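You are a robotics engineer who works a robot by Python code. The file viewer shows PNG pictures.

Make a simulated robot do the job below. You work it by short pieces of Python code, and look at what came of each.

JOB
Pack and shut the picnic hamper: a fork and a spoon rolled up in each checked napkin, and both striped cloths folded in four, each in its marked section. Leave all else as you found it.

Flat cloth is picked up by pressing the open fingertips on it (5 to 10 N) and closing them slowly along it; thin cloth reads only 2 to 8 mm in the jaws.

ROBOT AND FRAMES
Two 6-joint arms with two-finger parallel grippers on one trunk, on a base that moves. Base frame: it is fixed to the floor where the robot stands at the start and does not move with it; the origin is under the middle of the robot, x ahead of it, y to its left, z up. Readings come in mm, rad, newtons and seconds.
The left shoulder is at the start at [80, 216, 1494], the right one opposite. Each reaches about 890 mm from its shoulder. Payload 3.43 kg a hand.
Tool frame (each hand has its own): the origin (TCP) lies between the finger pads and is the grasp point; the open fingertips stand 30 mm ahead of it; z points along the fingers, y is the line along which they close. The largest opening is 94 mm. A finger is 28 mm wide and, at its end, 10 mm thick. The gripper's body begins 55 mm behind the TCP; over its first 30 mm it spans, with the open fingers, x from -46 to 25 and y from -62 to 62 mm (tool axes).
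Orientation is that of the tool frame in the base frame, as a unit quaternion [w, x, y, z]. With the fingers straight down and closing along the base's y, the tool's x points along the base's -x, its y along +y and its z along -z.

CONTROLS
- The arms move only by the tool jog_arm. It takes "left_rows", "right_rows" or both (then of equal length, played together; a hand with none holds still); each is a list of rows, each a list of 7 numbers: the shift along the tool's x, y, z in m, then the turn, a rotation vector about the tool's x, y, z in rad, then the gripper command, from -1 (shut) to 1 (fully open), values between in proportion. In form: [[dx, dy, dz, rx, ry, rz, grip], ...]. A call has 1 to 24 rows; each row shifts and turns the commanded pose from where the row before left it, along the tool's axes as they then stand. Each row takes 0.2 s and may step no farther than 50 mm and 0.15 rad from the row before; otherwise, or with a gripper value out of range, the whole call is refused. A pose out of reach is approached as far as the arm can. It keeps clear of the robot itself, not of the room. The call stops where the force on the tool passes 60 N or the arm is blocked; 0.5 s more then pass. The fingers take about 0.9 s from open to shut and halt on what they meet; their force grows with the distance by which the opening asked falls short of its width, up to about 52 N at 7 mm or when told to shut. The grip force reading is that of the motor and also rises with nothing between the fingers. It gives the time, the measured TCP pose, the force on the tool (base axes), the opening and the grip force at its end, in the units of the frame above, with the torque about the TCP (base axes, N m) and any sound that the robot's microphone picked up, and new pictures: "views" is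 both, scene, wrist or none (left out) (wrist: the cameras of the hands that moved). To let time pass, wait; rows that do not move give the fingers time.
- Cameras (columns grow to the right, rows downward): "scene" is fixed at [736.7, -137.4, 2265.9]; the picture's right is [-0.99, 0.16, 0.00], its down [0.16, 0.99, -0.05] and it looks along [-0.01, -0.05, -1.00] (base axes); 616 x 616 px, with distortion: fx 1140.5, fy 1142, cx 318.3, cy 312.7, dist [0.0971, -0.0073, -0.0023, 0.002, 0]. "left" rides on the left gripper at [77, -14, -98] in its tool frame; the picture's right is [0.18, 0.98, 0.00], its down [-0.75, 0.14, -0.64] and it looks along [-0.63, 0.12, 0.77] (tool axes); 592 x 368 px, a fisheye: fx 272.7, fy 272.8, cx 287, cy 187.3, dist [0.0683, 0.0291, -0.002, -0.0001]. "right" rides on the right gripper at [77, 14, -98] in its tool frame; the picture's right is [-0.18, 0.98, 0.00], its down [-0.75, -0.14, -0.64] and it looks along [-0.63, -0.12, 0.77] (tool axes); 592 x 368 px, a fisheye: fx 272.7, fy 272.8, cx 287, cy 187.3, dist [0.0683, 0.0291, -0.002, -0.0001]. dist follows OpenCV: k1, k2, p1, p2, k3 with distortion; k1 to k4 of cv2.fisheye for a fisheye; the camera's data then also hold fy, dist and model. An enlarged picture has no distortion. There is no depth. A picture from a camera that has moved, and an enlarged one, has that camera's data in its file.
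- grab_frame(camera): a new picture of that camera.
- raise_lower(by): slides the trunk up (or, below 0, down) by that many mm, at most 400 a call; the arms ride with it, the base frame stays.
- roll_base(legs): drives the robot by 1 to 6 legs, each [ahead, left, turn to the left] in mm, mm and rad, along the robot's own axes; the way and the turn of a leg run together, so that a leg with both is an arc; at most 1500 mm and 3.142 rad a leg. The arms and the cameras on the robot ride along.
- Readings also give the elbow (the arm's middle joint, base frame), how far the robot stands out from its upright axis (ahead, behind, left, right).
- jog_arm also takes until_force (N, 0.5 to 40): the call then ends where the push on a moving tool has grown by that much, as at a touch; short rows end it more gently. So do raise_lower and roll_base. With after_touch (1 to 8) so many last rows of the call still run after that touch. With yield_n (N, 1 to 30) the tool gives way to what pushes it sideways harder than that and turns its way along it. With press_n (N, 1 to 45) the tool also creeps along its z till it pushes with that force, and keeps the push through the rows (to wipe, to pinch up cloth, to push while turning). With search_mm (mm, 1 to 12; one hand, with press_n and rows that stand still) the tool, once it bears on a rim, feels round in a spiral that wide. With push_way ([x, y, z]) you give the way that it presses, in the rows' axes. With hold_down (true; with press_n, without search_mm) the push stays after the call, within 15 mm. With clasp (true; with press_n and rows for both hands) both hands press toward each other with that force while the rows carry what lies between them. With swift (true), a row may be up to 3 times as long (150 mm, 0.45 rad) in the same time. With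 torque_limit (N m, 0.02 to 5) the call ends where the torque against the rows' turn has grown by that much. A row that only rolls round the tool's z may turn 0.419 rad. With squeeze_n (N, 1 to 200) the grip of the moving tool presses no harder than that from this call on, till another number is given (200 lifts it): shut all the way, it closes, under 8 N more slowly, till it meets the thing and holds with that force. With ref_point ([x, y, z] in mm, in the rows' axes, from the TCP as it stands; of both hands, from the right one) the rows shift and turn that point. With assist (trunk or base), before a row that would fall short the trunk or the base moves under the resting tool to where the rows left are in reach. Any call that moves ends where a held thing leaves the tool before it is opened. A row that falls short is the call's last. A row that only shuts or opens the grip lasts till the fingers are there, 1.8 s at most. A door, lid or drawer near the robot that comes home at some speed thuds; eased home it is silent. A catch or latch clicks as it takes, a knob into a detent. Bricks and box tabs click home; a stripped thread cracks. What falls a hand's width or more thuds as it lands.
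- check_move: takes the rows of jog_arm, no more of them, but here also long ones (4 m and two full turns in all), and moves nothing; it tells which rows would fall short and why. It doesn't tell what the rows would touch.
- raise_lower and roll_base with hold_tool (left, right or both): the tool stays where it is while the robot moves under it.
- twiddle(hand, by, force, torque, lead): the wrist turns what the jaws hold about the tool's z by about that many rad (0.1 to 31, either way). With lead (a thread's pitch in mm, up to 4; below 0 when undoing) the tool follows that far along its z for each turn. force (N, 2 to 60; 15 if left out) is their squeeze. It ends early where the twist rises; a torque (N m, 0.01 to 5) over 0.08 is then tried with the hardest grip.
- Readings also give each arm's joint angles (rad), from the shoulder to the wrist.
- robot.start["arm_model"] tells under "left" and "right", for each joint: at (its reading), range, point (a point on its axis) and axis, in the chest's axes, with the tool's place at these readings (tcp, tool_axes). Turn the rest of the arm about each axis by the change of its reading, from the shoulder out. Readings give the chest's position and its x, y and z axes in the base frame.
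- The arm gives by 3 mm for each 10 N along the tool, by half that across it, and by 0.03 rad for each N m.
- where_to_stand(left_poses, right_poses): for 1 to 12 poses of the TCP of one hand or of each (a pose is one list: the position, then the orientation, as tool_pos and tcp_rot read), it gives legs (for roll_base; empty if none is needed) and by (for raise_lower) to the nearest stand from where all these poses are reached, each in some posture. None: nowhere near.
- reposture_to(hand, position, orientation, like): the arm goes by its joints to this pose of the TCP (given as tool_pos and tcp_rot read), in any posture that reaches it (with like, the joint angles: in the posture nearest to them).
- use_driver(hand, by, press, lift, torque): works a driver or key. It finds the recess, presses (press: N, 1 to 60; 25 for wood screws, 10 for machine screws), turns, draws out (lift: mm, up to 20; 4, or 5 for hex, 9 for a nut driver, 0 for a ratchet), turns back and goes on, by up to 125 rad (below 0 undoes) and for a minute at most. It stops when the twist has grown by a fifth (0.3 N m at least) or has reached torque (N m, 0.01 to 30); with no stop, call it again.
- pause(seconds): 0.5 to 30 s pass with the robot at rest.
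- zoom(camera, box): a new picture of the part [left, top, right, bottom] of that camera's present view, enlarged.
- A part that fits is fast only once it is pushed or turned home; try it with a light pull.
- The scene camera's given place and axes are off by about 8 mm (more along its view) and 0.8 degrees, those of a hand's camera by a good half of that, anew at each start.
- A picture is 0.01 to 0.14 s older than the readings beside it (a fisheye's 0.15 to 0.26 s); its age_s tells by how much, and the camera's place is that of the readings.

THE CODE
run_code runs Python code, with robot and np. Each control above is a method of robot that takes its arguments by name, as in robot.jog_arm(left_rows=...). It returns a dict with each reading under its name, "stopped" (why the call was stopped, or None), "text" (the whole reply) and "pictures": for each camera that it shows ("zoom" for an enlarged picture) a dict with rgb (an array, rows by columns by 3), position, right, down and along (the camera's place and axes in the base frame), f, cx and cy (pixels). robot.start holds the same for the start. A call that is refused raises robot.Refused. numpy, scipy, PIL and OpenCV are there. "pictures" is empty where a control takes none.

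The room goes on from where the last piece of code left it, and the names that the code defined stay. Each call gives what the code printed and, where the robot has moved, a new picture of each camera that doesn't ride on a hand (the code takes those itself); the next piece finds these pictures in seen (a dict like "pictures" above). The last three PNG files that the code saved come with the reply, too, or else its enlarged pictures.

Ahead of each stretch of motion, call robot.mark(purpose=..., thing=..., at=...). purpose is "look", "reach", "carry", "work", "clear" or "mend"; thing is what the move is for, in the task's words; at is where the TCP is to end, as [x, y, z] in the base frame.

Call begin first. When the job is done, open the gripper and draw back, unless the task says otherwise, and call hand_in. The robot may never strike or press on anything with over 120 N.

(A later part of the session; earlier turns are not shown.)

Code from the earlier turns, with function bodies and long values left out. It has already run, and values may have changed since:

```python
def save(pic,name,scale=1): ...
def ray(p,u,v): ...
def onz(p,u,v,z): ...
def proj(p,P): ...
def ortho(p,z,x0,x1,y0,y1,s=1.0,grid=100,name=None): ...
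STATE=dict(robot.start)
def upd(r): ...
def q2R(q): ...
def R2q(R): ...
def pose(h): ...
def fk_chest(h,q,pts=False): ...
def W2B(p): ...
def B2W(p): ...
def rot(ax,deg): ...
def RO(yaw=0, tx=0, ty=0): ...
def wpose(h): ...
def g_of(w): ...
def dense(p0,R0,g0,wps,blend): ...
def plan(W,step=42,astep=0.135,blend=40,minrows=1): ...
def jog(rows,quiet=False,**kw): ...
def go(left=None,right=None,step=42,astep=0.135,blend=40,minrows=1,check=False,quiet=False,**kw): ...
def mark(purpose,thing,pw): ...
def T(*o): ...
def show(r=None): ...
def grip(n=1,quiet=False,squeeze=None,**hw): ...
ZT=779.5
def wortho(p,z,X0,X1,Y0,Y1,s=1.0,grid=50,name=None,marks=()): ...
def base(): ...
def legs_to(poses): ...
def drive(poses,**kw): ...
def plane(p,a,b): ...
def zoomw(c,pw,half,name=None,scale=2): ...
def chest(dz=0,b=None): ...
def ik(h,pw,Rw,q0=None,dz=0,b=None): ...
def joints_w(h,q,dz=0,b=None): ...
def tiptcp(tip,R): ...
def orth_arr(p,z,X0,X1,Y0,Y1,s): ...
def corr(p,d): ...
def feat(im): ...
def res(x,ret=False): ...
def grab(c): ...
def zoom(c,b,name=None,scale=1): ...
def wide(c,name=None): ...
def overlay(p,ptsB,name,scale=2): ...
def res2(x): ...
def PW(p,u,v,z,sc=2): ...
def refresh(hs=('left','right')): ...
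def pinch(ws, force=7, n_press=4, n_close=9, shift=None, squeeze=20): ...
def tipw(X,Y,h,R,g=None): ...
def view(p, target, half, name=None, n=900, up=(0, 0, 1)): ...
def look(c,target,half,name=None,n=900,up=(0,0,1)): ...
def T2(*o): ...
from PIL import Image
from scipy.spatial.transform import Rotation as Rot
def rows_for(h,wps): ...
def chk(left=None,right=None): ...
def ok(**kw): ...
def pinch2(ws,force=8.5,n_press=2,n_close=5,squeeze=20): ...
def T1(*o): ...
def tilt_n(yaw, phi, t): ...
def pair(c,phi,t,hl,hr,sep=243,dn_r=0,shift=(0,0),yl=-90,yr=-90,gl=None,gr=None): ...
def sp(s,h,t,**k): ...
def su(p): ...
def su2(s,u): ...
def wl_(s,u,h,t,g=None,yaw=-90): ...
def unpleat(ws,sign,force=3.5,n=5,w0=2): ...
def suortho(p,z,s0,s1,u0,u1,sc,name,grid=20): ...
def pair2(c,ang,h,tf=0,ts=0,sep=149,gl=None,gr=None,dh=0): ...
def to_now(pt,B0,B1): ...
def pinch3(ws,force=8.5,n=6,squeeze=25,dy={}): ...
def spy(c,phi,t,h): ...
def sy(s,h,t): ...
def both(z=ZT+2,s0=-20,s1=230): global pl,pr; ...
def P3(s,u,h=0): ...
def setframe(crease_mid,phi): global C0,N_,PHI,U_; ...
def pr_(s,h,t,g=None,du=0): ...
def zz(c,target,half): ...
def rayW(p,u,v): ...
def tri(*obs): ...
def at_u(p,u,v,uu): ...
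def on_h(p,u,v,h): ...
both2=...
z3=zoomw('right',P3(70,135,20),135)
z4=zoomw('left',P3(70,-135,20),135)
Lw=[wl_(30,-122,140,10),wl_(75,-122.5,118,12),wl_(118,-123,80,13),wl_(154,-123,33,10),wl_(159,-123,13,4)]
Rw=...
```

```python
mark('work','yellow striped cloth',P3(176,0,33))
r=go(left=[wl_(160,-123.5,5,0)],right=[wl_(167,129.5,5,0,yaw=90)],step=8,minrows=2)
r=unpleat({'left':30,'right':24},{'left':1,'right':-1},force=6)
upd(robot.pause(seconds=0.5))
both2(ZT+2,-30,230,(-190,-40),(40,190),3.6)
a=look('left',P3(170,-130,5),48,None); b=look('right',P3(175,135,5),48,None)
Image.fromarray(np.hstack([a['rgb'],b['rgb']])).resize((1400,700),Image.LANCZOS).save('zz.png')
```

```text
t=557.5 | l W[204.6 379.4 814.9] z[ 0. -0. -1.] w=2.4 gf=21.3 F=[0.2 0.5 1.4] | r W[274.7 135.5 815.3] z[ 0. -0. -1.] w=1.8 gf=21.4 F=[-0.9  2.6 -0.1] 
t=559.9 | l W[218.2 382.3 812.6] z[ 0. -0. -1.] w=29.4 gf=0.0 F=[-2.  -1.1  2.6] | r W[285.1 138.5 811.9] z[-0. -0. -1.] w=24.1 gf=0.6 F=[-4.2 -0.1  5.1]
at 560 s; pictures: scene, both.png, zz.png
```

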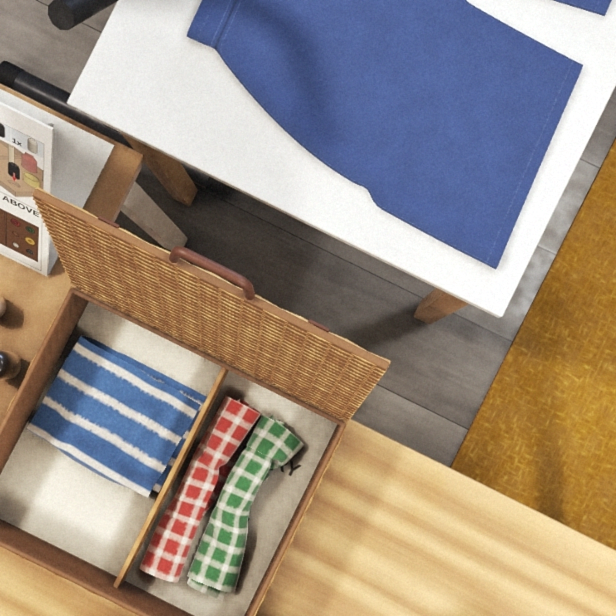

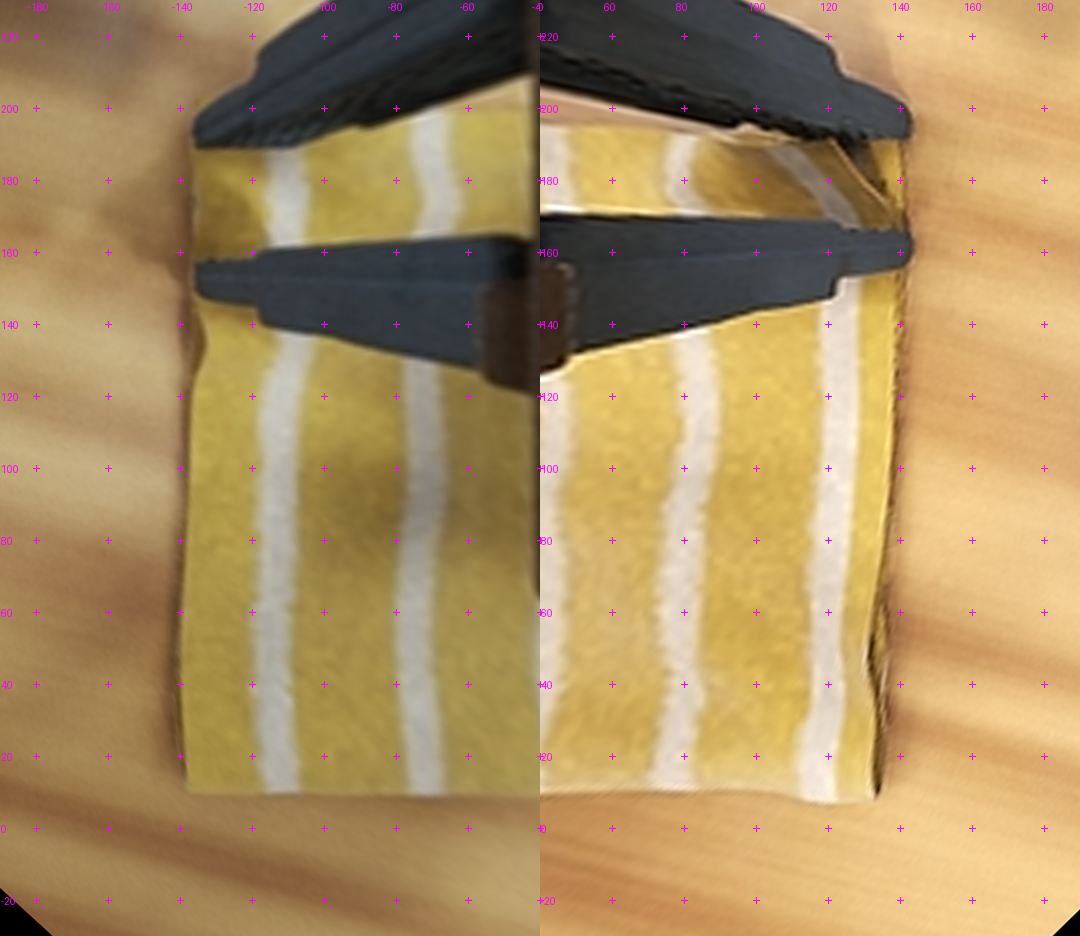

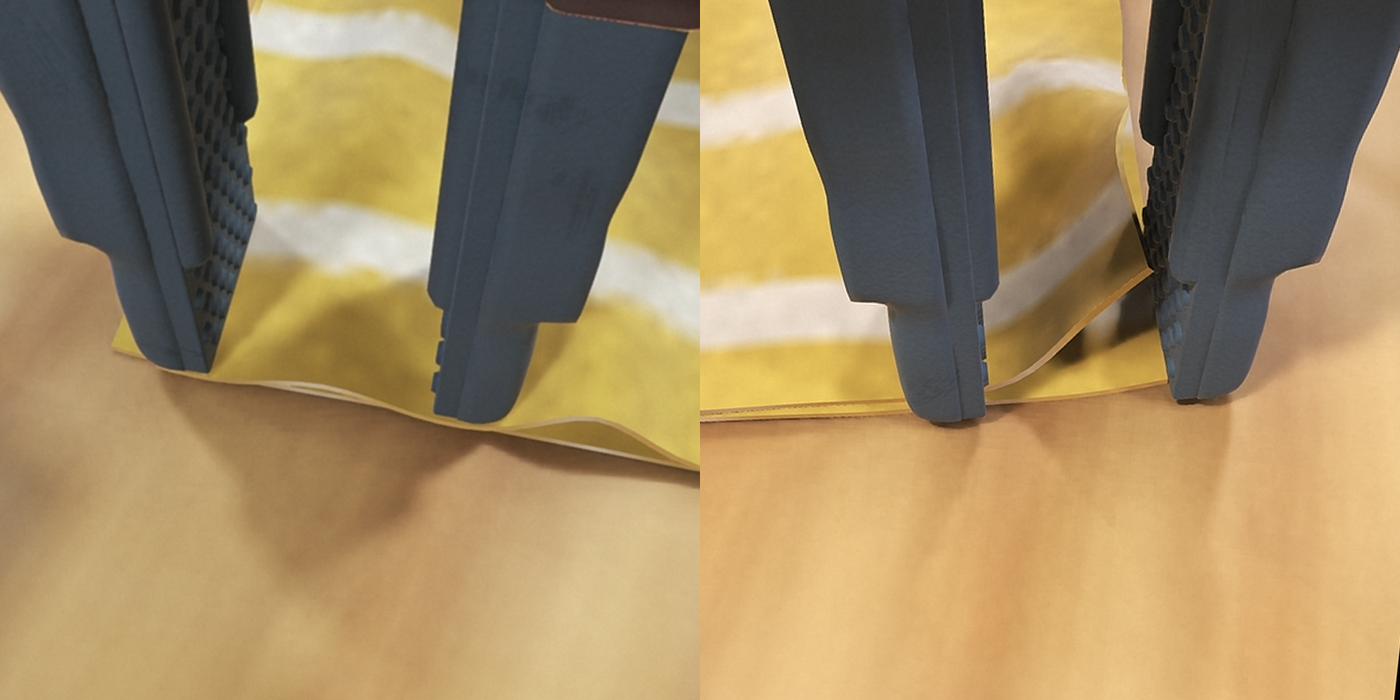

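```python
Lw=[wl_(175,-123,25,0,g_of(34)),wl_(180,-70,85,0,g_of(46),yaw=-125),wl_(178,-1,110,0,g_of(50),yaw=-180)]
Rw=[wl_(179,129,28,0,g_of(30),yaw=90),wl_(105,95,85,0,g_of(44),yaw=55),wl_(27,-1,110,0,g_of(50),yaw=0)]
if ok(left=Lw,right=Rw,step=34):
    mark('reach','yellow striped cloth',P3(102,-1,140))
    go(left=Lw,right=Rw,step=34)
    upd(robot.pause(seconds=0.5))
    pl=wide('left'); pr=wide('right')
    suortho(pl,ZT+3,-20,230,-170,170,3.2,'sl.png'); suortho(pr,ZT+3,-20,230,-170,170,3.2,'sr.png')
```

```text
13 every row is in reach
t=563.6 | l W[254.1 264.5 915.9] z[-0.  0. -1.] w=50.8 gf=0.1 F=[ 0.4 -0.6 -0.1] | r W[107.2 226.8 916. ] z[ 0.  0. -1.] w=50.8 gf=0.1 F=[1.  1.9 0.2]
at 564 s; pictures: scene, sl.png, sr.png
```

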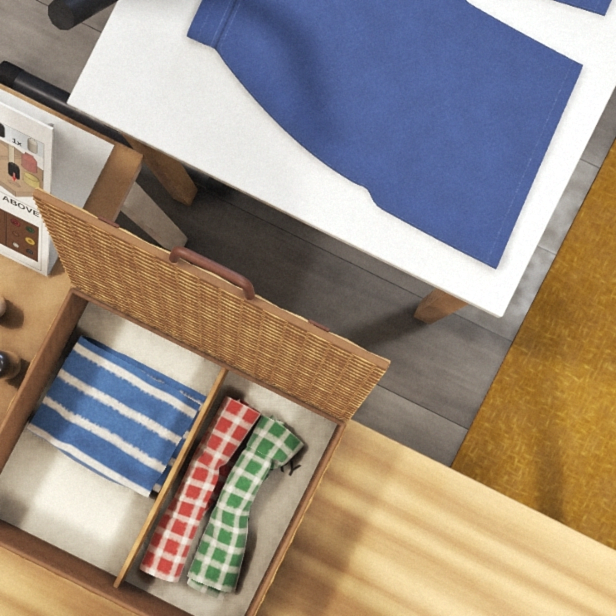

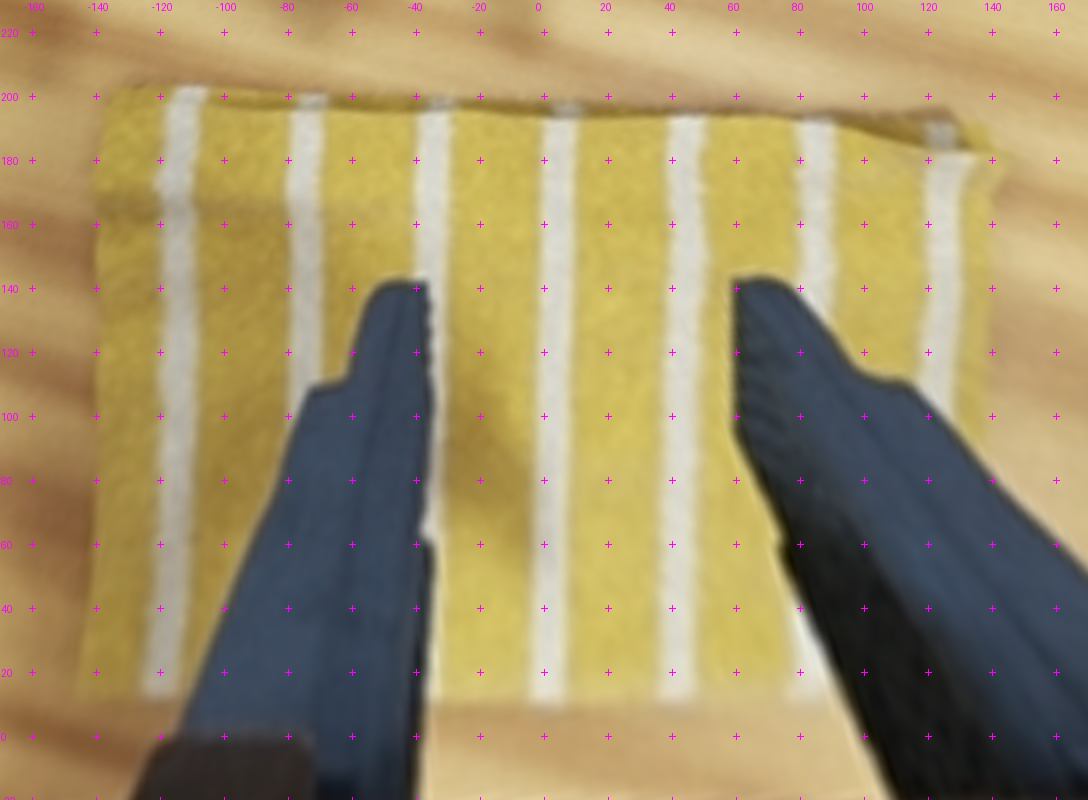

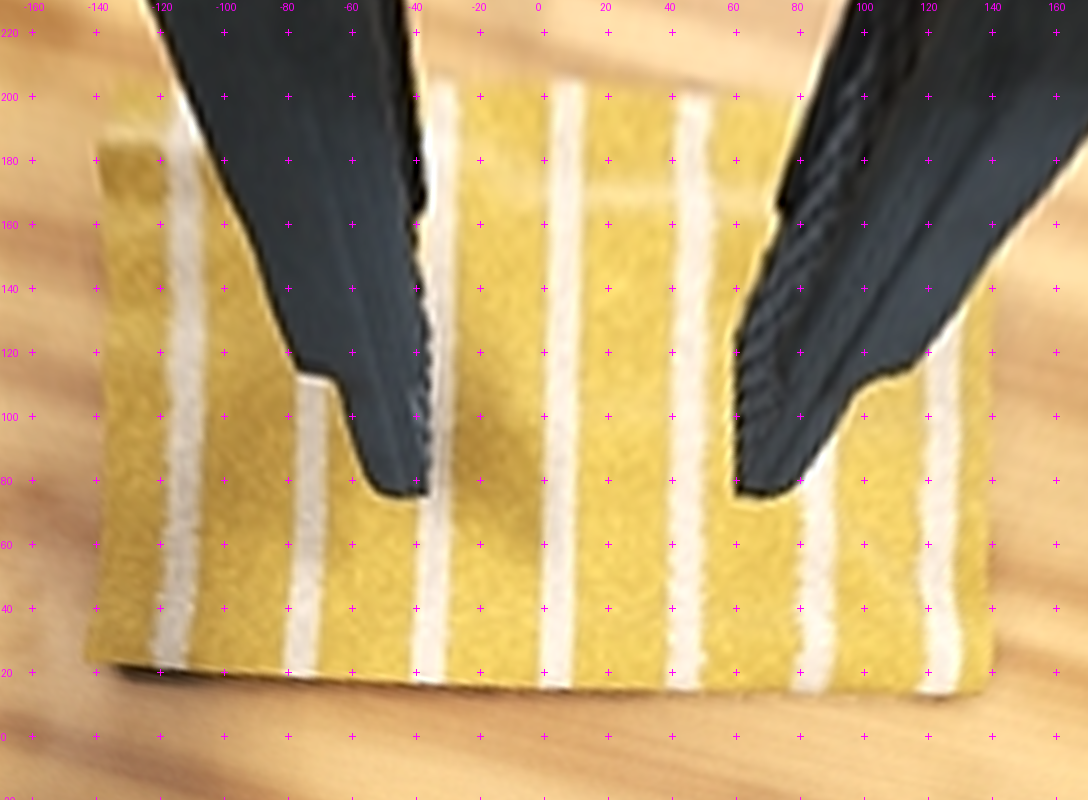

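```python
mark('reach','yellow striped cloth',P3(103,-1,33))
r=upd(robot.raise_lower(by=-90)); show(r)
Lw=[wl_(177,0.5,5,0,g_of(50),yaw=-180)]; Rw=[wl_(29,-2,5,0,g_of(50),yaw=0)]
if ok(left=Lw,right=Rw,step=10):
    go(left=Lw,right=Rw,step=10)
    mark('work','yellow striped cloth',P3(103,-1,32))
    r=pinch({'left':50,'right':50},force=9,n_press=3,n_close=6)
    upd(robot.pause(seconds=0.5)); show()
    a=look('left',P3(185,0,8),48,None); b=look('right',P3(22,-2,8),48,None)
    Image.fromarray(np.hstack([a['rgb'],b['rgb']])).resize((1400,700),Image.LANCZOS).save('zz.png')
```

```text
t=565.8 | l W[254.  265.1 826.5] z[-0.  0. -1.] w=50.8 gf=0.1 F=[ 1.3 -0.5  0.2] | r W[107.5 226.9 826.3] z[ 0.  0. -1.] w=50.8 gf=0.0 F=[-0.4  1.4  1.8] 
2 every row is in reach
t=566.9 | l W[252.1 262.6 813.8] z[-0.    0.01 -1.  ] w=46.5 gf=0.3 F=[-0.8 -1.2 -0.9] | r W[108.5 228.6 814.7] z[-0.01 -0.   -1.  ] w=49.7 gf=0.0 F=[-1.   1.1  0.9] 
t=580.5 | l W[253.5 261.8 813.1] z[ 0.01 -0.   -1.  ] w=7.7 gf=1.3 F=[0.3 1.2 1.4] | r W[108.6 229.3 812.2] z[ 0. -0. -1.] w=5.6 gf=0.6 F=[-1.   1.2  0.8] 
  STOPPED: stopped in row 8 (left hand): the held thing left the tool; the commanded pose is now the measured one
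   {'left_mean force': [1.17, 0.26, 8.88], 'right_mean force': [0.11, -0.32, 8.51]}
t=581.0 | l W[253.2 261.8 813. ] z[ 0.01 -0.   -1.  ] w=7.7 gf=1.3 F=[0.3 1.2 1.7] | r W[108.6 229.4 812.1] z[ 0. -0. -1.] w=9.4 gf=0.1 F=[-0.9  0.9  1.2]
at 581 s; pictures: scene, zz.png
```

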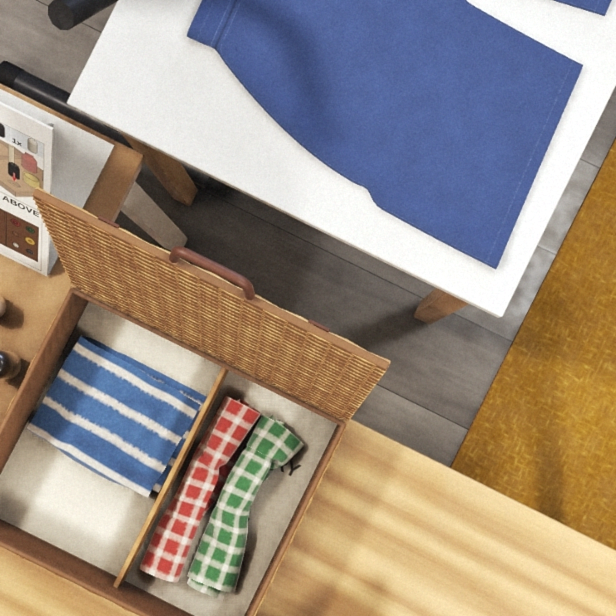

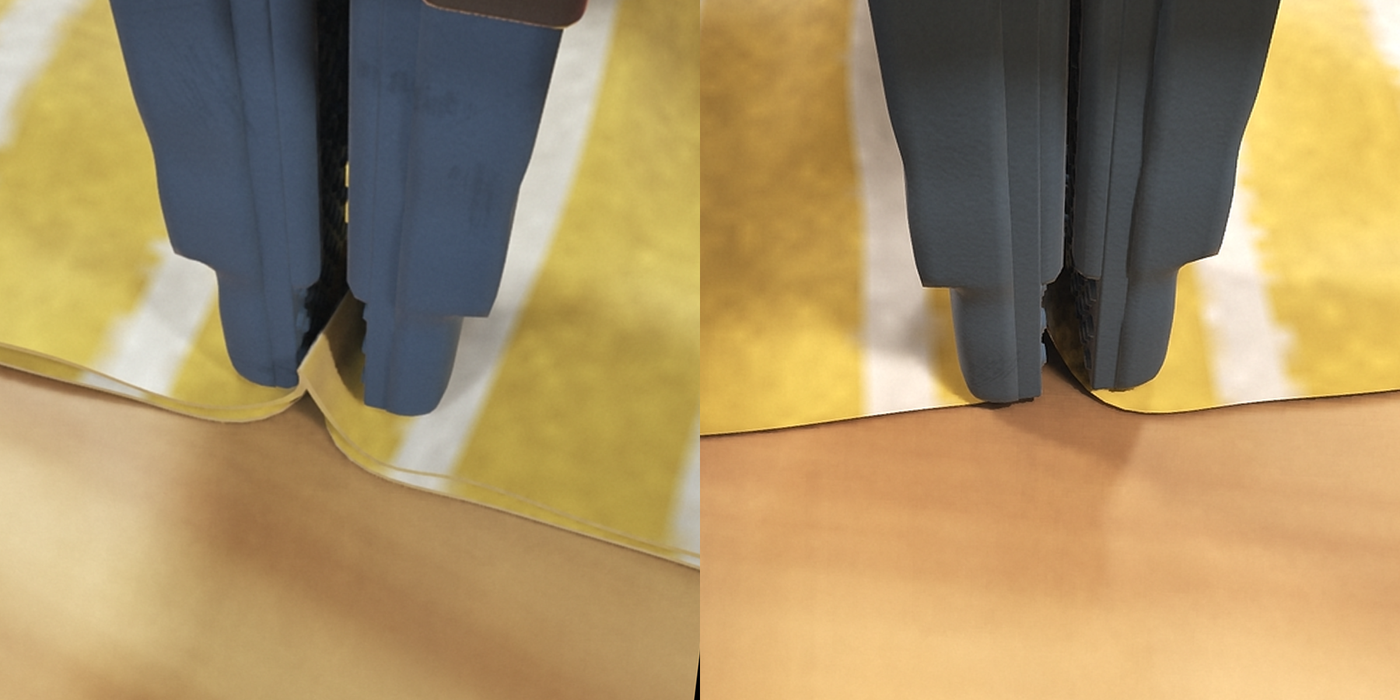

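```python
r=jog({h:[[0,0,0,0,0,0,-1.]]*4 for h in('left','right')},press_n=6,squeeze_n=20)
upd(robot.pause(seconds=0.5)); show()
a=look('left',P3(185,0,8),48,None); b=look('right',P3(22,-2,8),48,None)
Image.fromarray(np.hstack([a['rgb'],b['rgb']])).resize((1400,700),Image.LANCZOS).save('zz.png')
```

```text
t=582.5 | l W[253.2 261.5 812.5] z[ 0.01 -0.   -1.  ] w=2.4 gf=21.6 F=[-0.6  1.7  7.2] | r W[108.5 229.6 812. ] z[ 0.01 -0.   -1.  ] w=2.4 gf=22.4 F=[-0.3 -0.1  3.9] 
   {'left_mean force': [1.05, -0.55, 5.15], 'right_mean force': [0.92, 0.4, 6.07]}
t=583.0 | l W[253.2 261.5 812.6] z[ 0.01 -0.   -1.  ] w=2.4 gf=20.6 F=[-0.4  1.7  7.1] | r W[108.6 229.5 812. ] z[ 0.01 -0.   -1.  ] w=2.4 gf=22.5 F=[-0.4  0.1  4.1]
at 583 s; pictures: scene, zz.png
```

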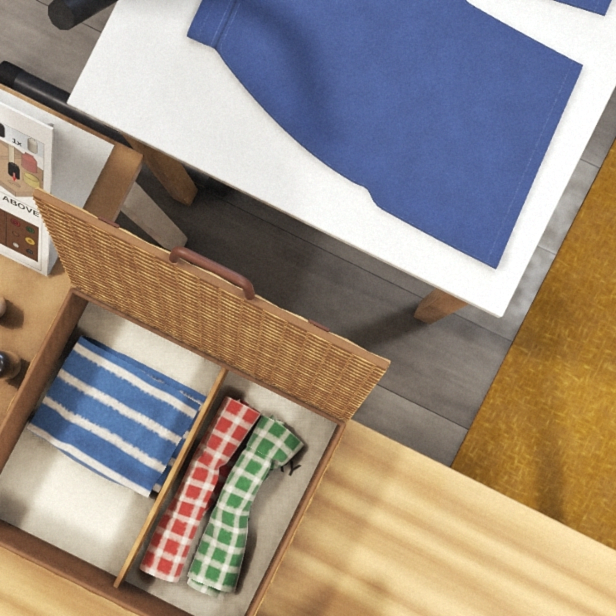

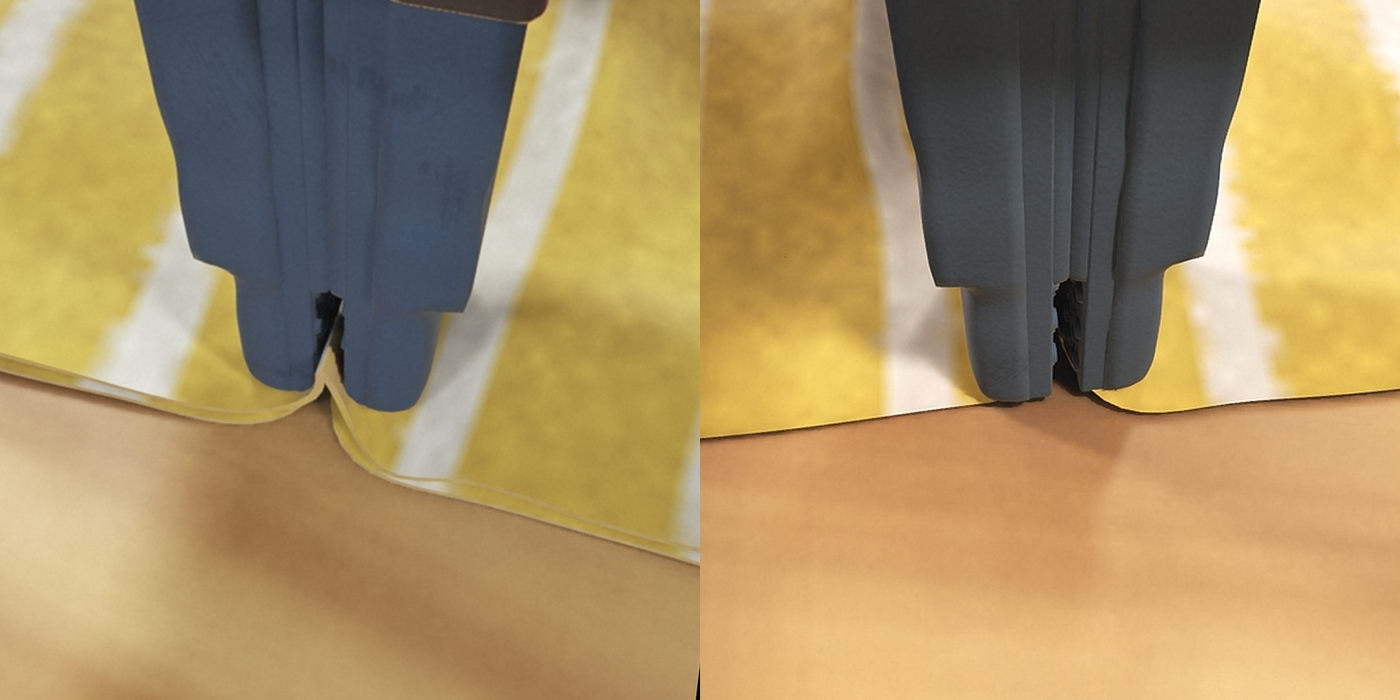

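```python
import linecache
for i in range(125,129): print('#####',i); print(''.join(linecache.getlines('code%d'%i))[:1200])
mark('carry','yellow striped cloth, folded in four',np.array([395,765,840.]))
r=upd(robot.raise_lower(by=125)); show(r); print(STATE['chest position'])
upd(robot.pause(seconds=0.5))
z3=zoomw('right',P3(20,0,60),100); z4=zoomw('left',P3(190,0,60),100)
Image.fromarray(np.hstack([z4['rgb'],z3['rgb']])).resize((1600,800),Image.LANCZOS).save('zz.png')
```

```text
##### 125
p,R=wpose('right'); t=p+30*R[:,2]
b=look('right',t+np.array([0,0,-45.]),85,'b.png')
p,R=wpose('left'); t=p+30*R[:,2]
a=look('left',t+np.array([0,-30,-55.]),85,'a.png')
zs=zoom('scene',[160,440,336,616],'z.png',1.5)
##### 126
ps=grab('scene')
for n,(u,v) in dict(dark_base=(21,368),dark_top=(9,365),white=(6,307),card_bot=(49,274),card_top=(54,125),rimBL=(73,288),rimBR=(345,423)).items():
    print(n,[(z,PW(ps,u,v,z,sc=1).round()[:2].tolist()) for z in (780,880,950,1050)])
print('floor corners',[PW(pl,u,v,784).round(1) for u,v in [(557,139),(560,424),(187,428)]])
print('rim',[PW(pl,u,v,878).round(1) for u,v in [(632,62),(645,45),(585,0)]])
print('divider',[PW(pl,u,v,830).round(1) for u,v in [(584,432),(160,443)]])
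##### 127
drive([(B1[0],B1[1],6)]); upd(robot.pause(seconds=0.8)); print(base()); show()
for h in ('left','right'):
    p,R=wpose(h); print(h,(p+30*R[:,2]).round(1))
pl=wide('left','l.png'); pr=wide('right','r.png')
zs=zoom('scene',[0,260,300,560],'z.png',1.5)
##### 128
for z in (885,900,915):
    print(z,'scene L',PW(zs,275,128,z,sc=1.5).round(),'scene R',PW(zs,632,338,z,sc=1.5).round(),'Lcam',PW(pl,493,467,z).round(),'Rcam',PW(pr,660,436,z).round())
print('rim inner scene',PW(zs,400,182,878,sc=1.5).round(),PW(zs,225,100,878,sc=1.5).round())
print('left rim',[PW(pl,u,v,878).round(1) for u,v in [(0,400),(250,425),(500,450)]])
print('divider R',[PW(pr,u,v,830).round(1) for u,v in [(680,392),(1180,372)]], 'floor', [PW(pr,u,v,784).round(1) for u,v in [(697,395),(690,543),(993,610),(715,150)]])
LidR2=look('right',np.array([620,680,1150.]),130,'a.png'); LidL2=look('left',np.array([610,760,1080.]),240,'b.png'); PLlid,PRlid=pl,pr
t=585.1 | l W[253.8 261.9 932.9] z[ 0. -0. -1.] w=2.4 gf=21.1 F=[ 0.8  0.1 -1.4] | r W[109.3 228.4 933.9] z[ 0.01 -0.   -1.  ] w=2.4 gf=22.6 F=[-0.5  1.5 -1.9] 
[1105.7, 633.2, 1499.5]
at 586 s; pictures: scene, zz.png
```

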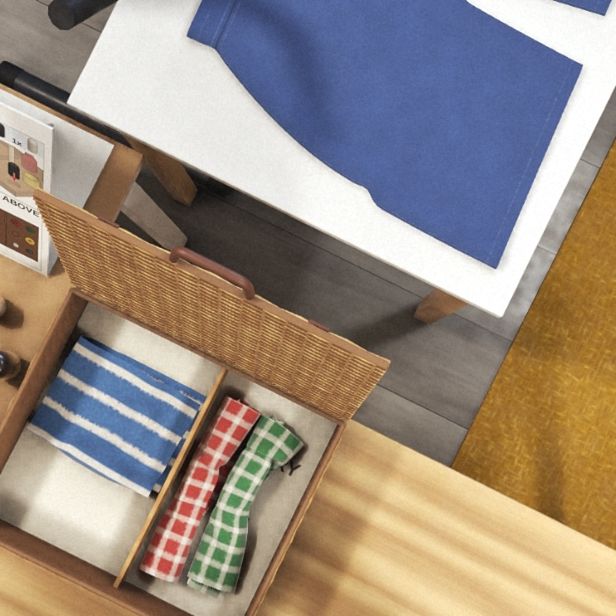

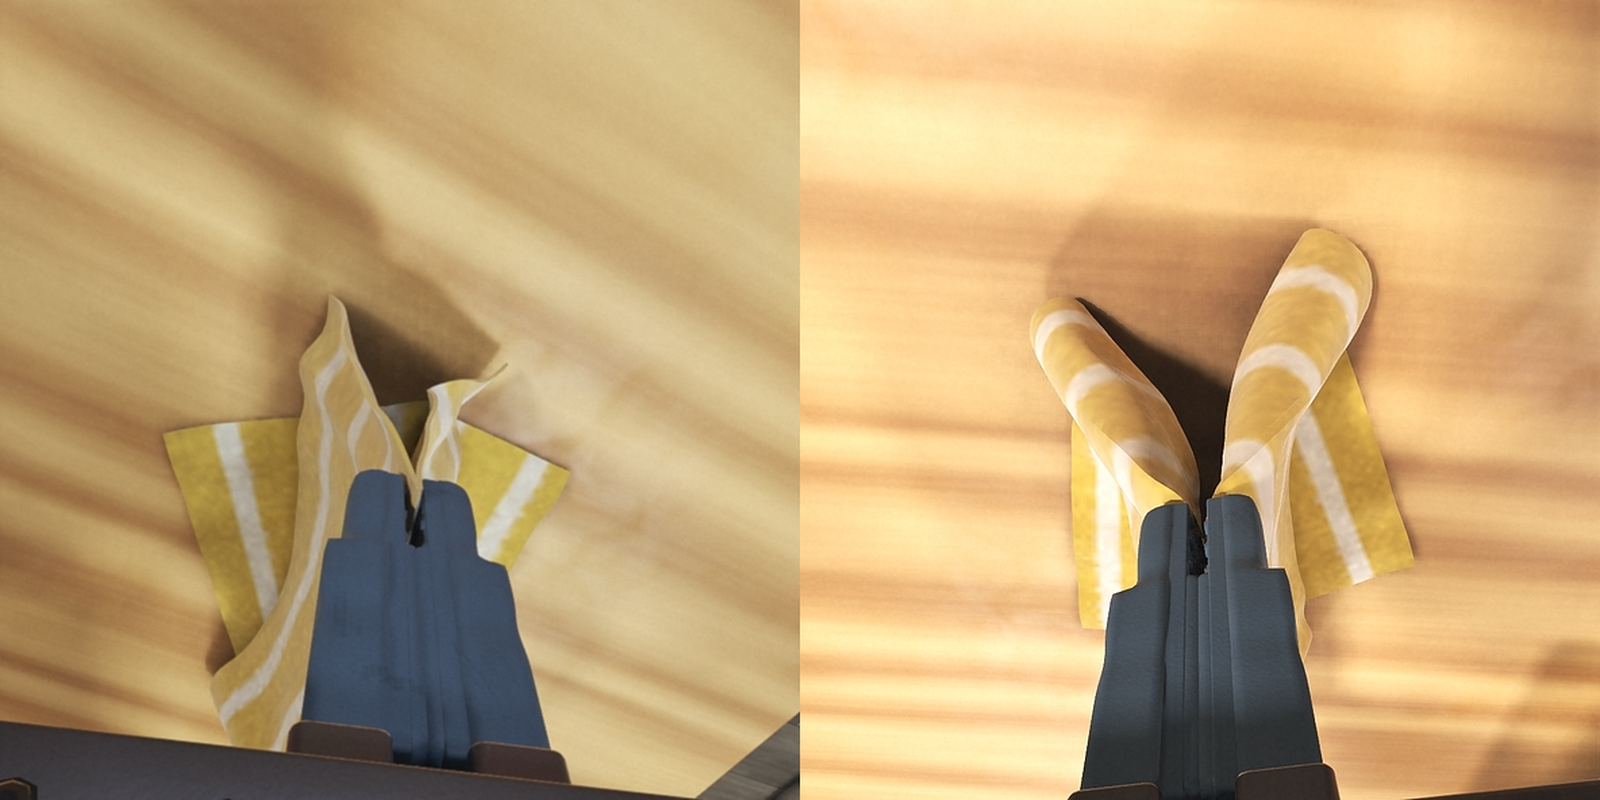

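```python
print([np.round((wpose(h)[0]+30*wpose(h)[1][:,2]),1) for h in('left','right')])
def tpair(P,h,ang,beta,br,tfl=0,tfr=0,sep=147,gl=None,deep=0,along=0):
    a=np.radians(ang); v=np.array([np.cos(a),np.sin(a),0.]); n=np.array([np.sin(a),-np.cos(a),0.])
    def T(tf,b): return Rot.from_rotvec(-n*np.radians(b)).as_matrix()@Rot.from_rotvec(-v*np.radians(tf)).as_matrix()
    b=np.radians(beta); sp=np.cos(b)*v-np.sin(b)*np.array([0,0,1.])
    Rl=T(tfl,beta)@RO(ang-180); Rr=T(tfr,br)@RO(ang)
    l=np.array([P[0],P[1],h])+(sep+along)*sp+deep*Rl[:,2]
    return tipw(l[0],l[1],l[2],Rl,gl),tipw(P[0],P[1],h,Rr,None)
for tfr in (8,15,22):
    S=[tpair((150,222),205,28,10,3,2,tfr*.4),tpair((240,200),255,55,33,12,4,tfr*.8),tpair((320,175),270,80,56,22,5,tfr)]
    L_=[s[0] for s in S]; R_=[s[1] for s in S]
    print(np.round(L_[-1][0]),np.round(L_[-1][1][:,2],2))
    if ok(left=L_,right=R_,step=30): break
```

```text
[array([253.7, 262. , 903. ]), array([109.3, 228.4, 904.2])]
[336. 281. 944.] [-0.06 -0.83 -0.56]
13 right hand would fall short: row 5, 6, 7, 9 (row 5: joint 5 at its end (1 is at the shoulder); short by 11.0 mm and 0.052 rad; no clear posture reaches the last pose from here; it does with the base 71.0 mm ahead and 71.0 to the left; it does with the tool turned by [-0.349, -0.384, 0.07] rad about the base axes; with assist the robot looks for a place from which the rows are in reach)
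[336. 281. 944.] [-0.06 -0.83 -0.56]
13 every row is in reach
at 586 s; pictures: scene
```

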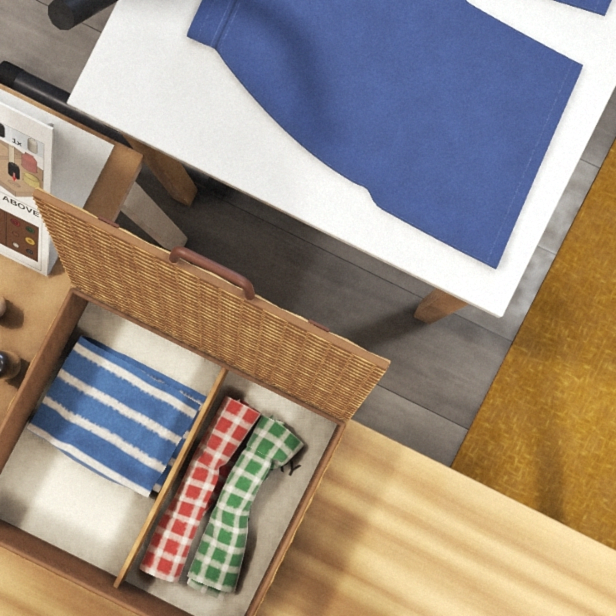

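```python
mark('mend','yellow striped cloth',L_[-1][0])
go(left=L_,right=R_,step=30)
upd(robot.pause(seconds=0.8))
pl=wide('left','pl.png'); pr=wide('right','pr.png')
p,R=wpose('left'); z4=zoomw('left',p+75*R[:,2],75)
Image.fromarray(z4['rgb']).resize((1000,1000),Image.LANCZOS).save('zz.png')
```

```text
t=589.5 | l W[335.2 280.9 945.9] z[-0.06 -0.83 -0.56] w=2.4 gf=21.3 F=[ 0.9  1.7 -1.5] | r W[ 314.4  188.4 1076. ] z[ 0.19 -0.4  -0.9 ] w=2.4 gf=22.1 F=[-2.3  0.8 -1. ]
at 592 s; pictures: scene, pl.png, pr.png, zz.png
```

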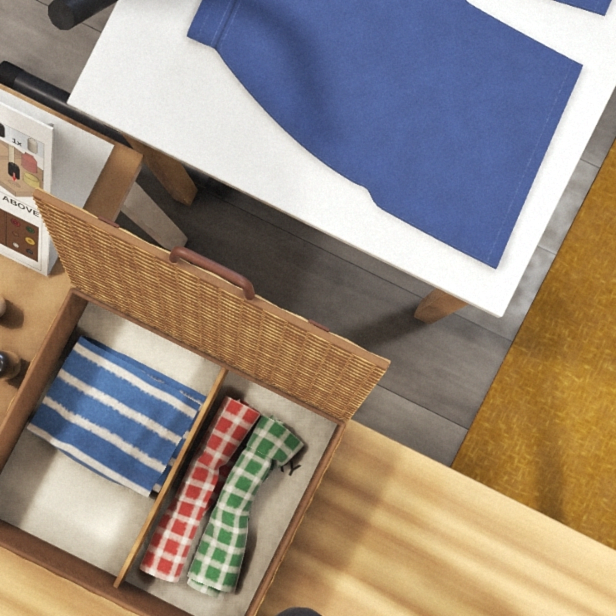

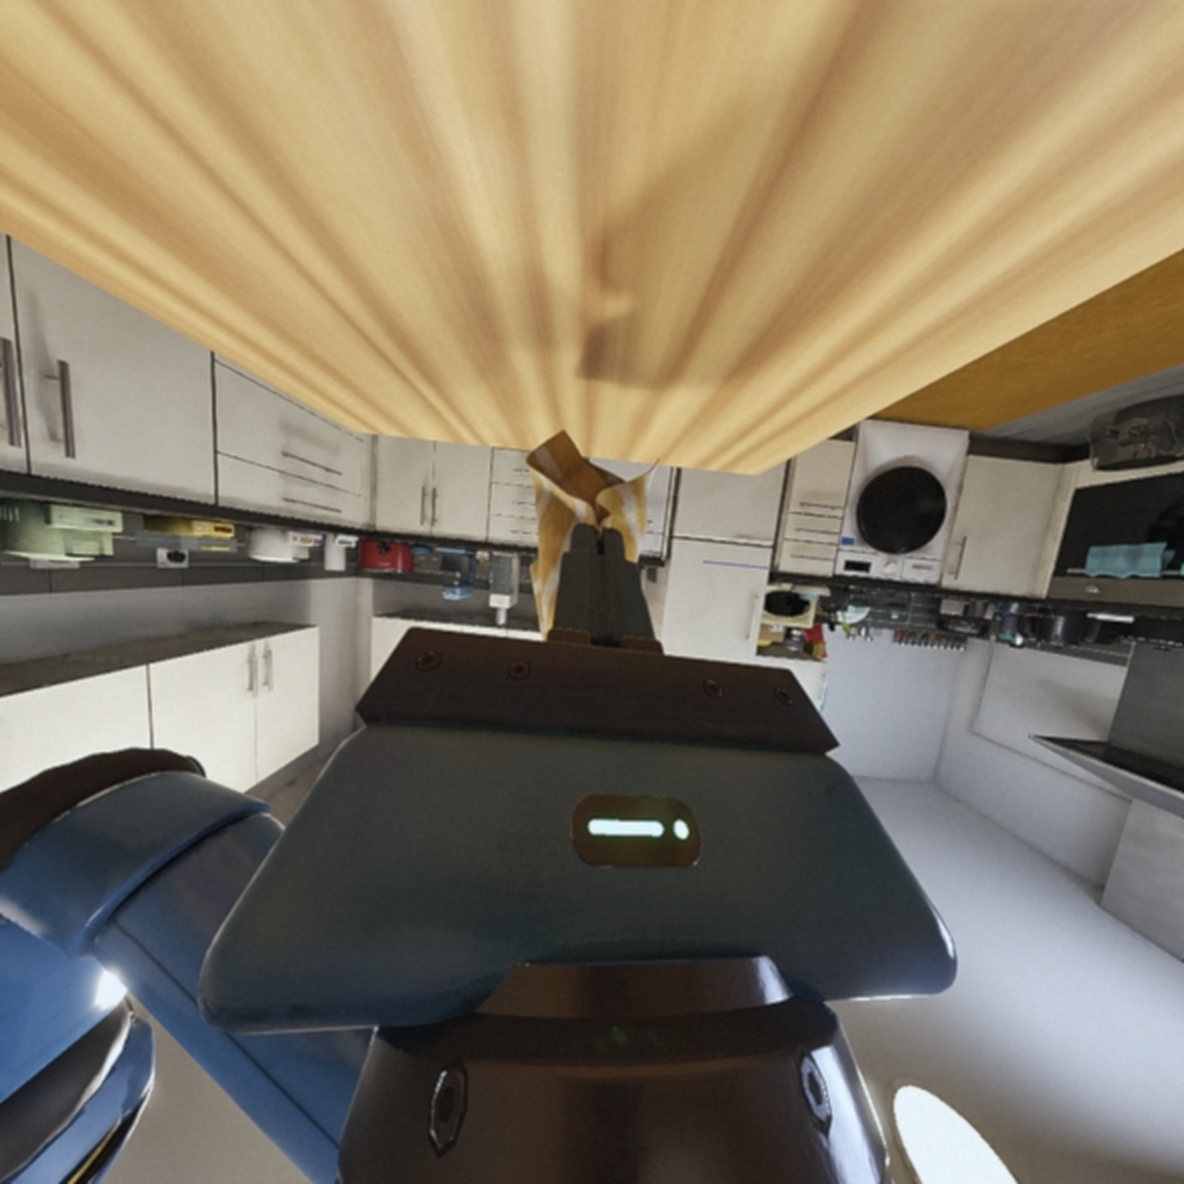

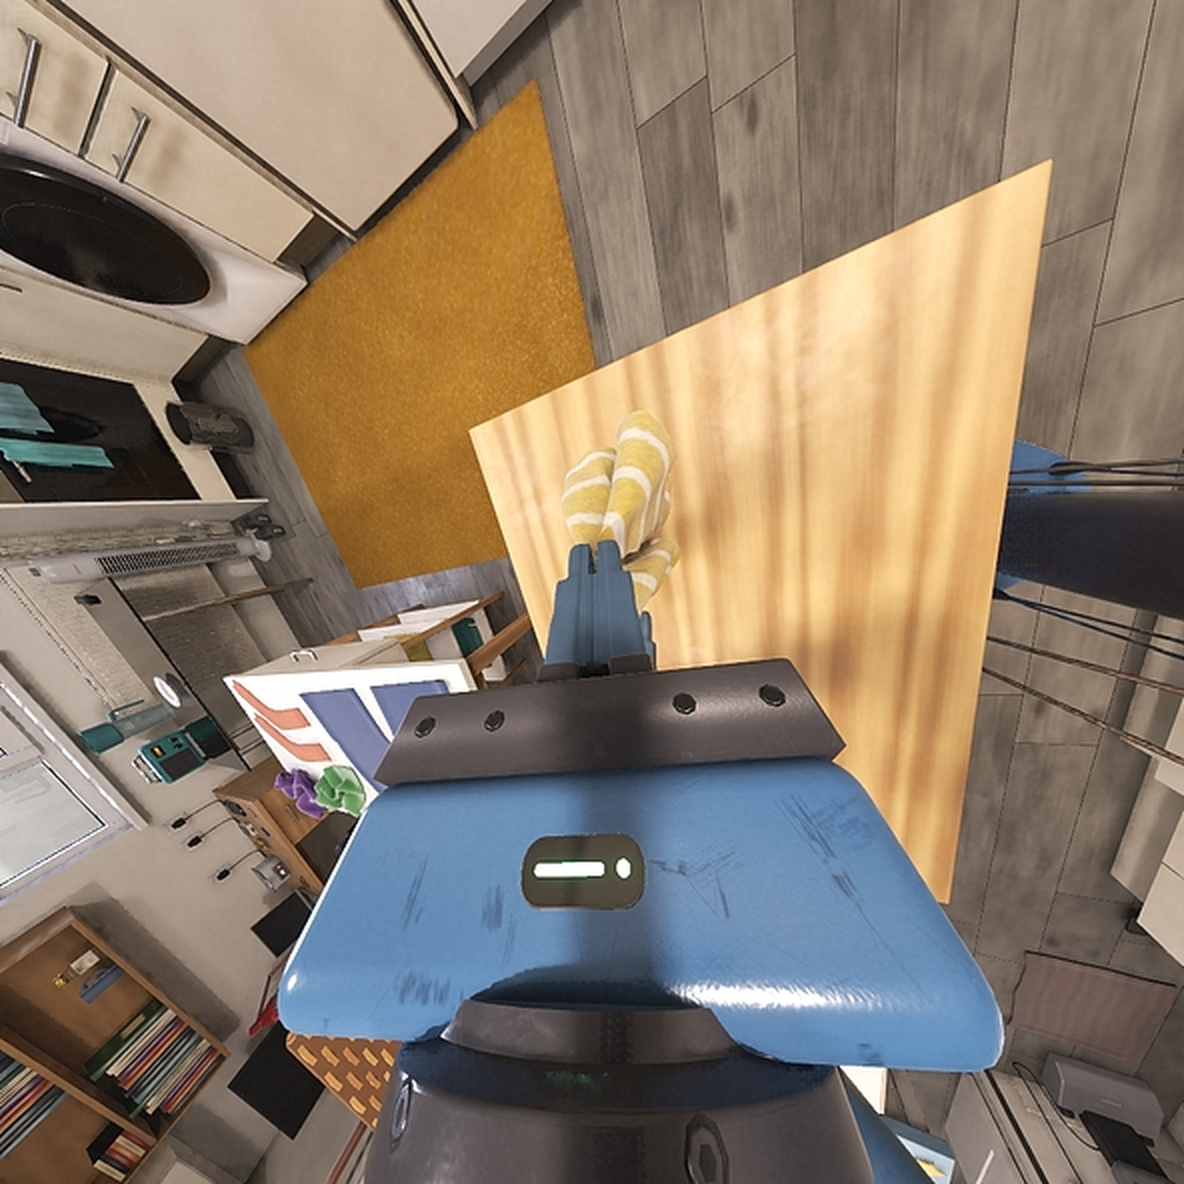

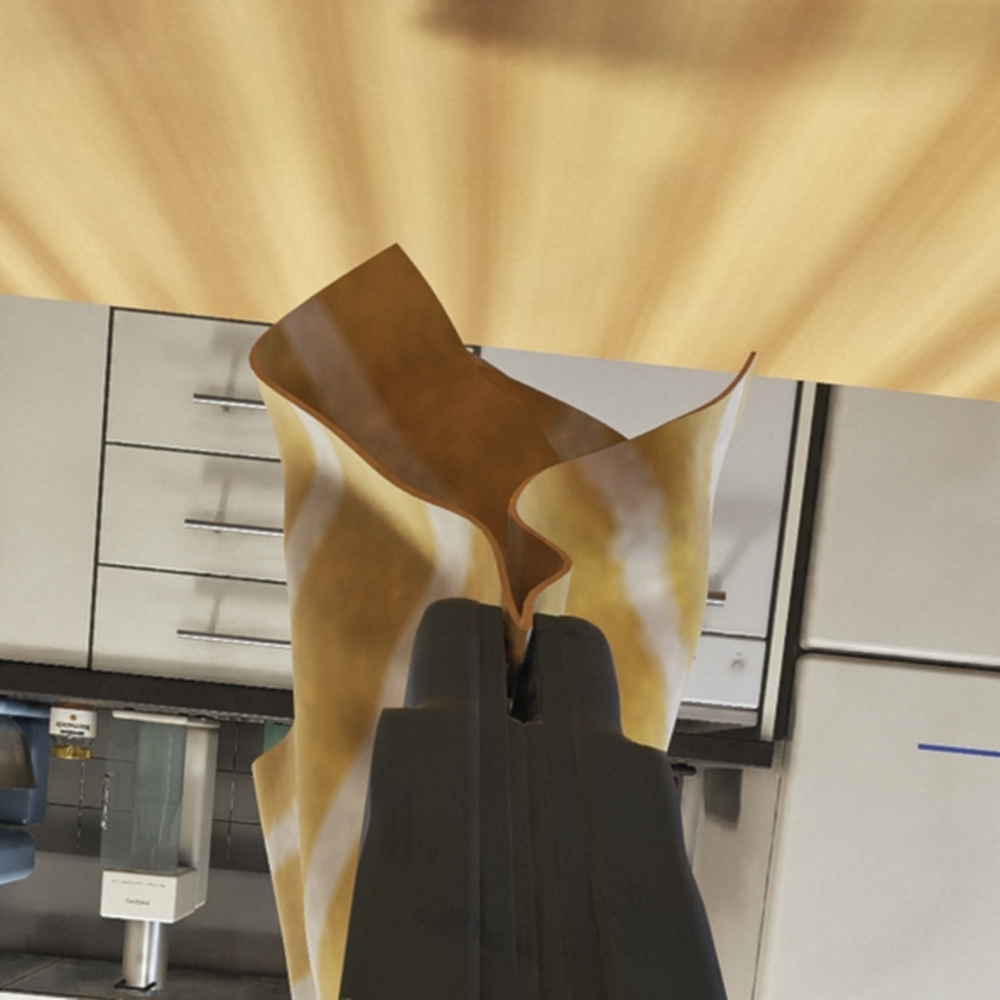

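```python
p,R=wpose('right'); z3=zoomw('right',p+30*R[:,2]+np.array([0,0,-90.]),80)
Image.fromarray(z3['rgb']).resize((1000,1000),Image.LANCZOS).save('zz.png')
p,R=wpose('left'); z4=zoomw('left',p+np.array([0,-110,-20.]),120)
im=np.clip((z4['rgb']/255.)**0.65*255,0,255).astype(np.uint8)
Image.fromarray(im).resize((1000,1000),Image.LANCZOS).save('zz2.png')
print(B2W(np.array(z3['position'])),B2W(np.array(z4['position'])))
```

```text
[ 273.52520142  150.48537546 1186.92465805] [330.14431136 405.28778487 938.20146967]
at 592 s; pictures: zz.png, zz2.png
```

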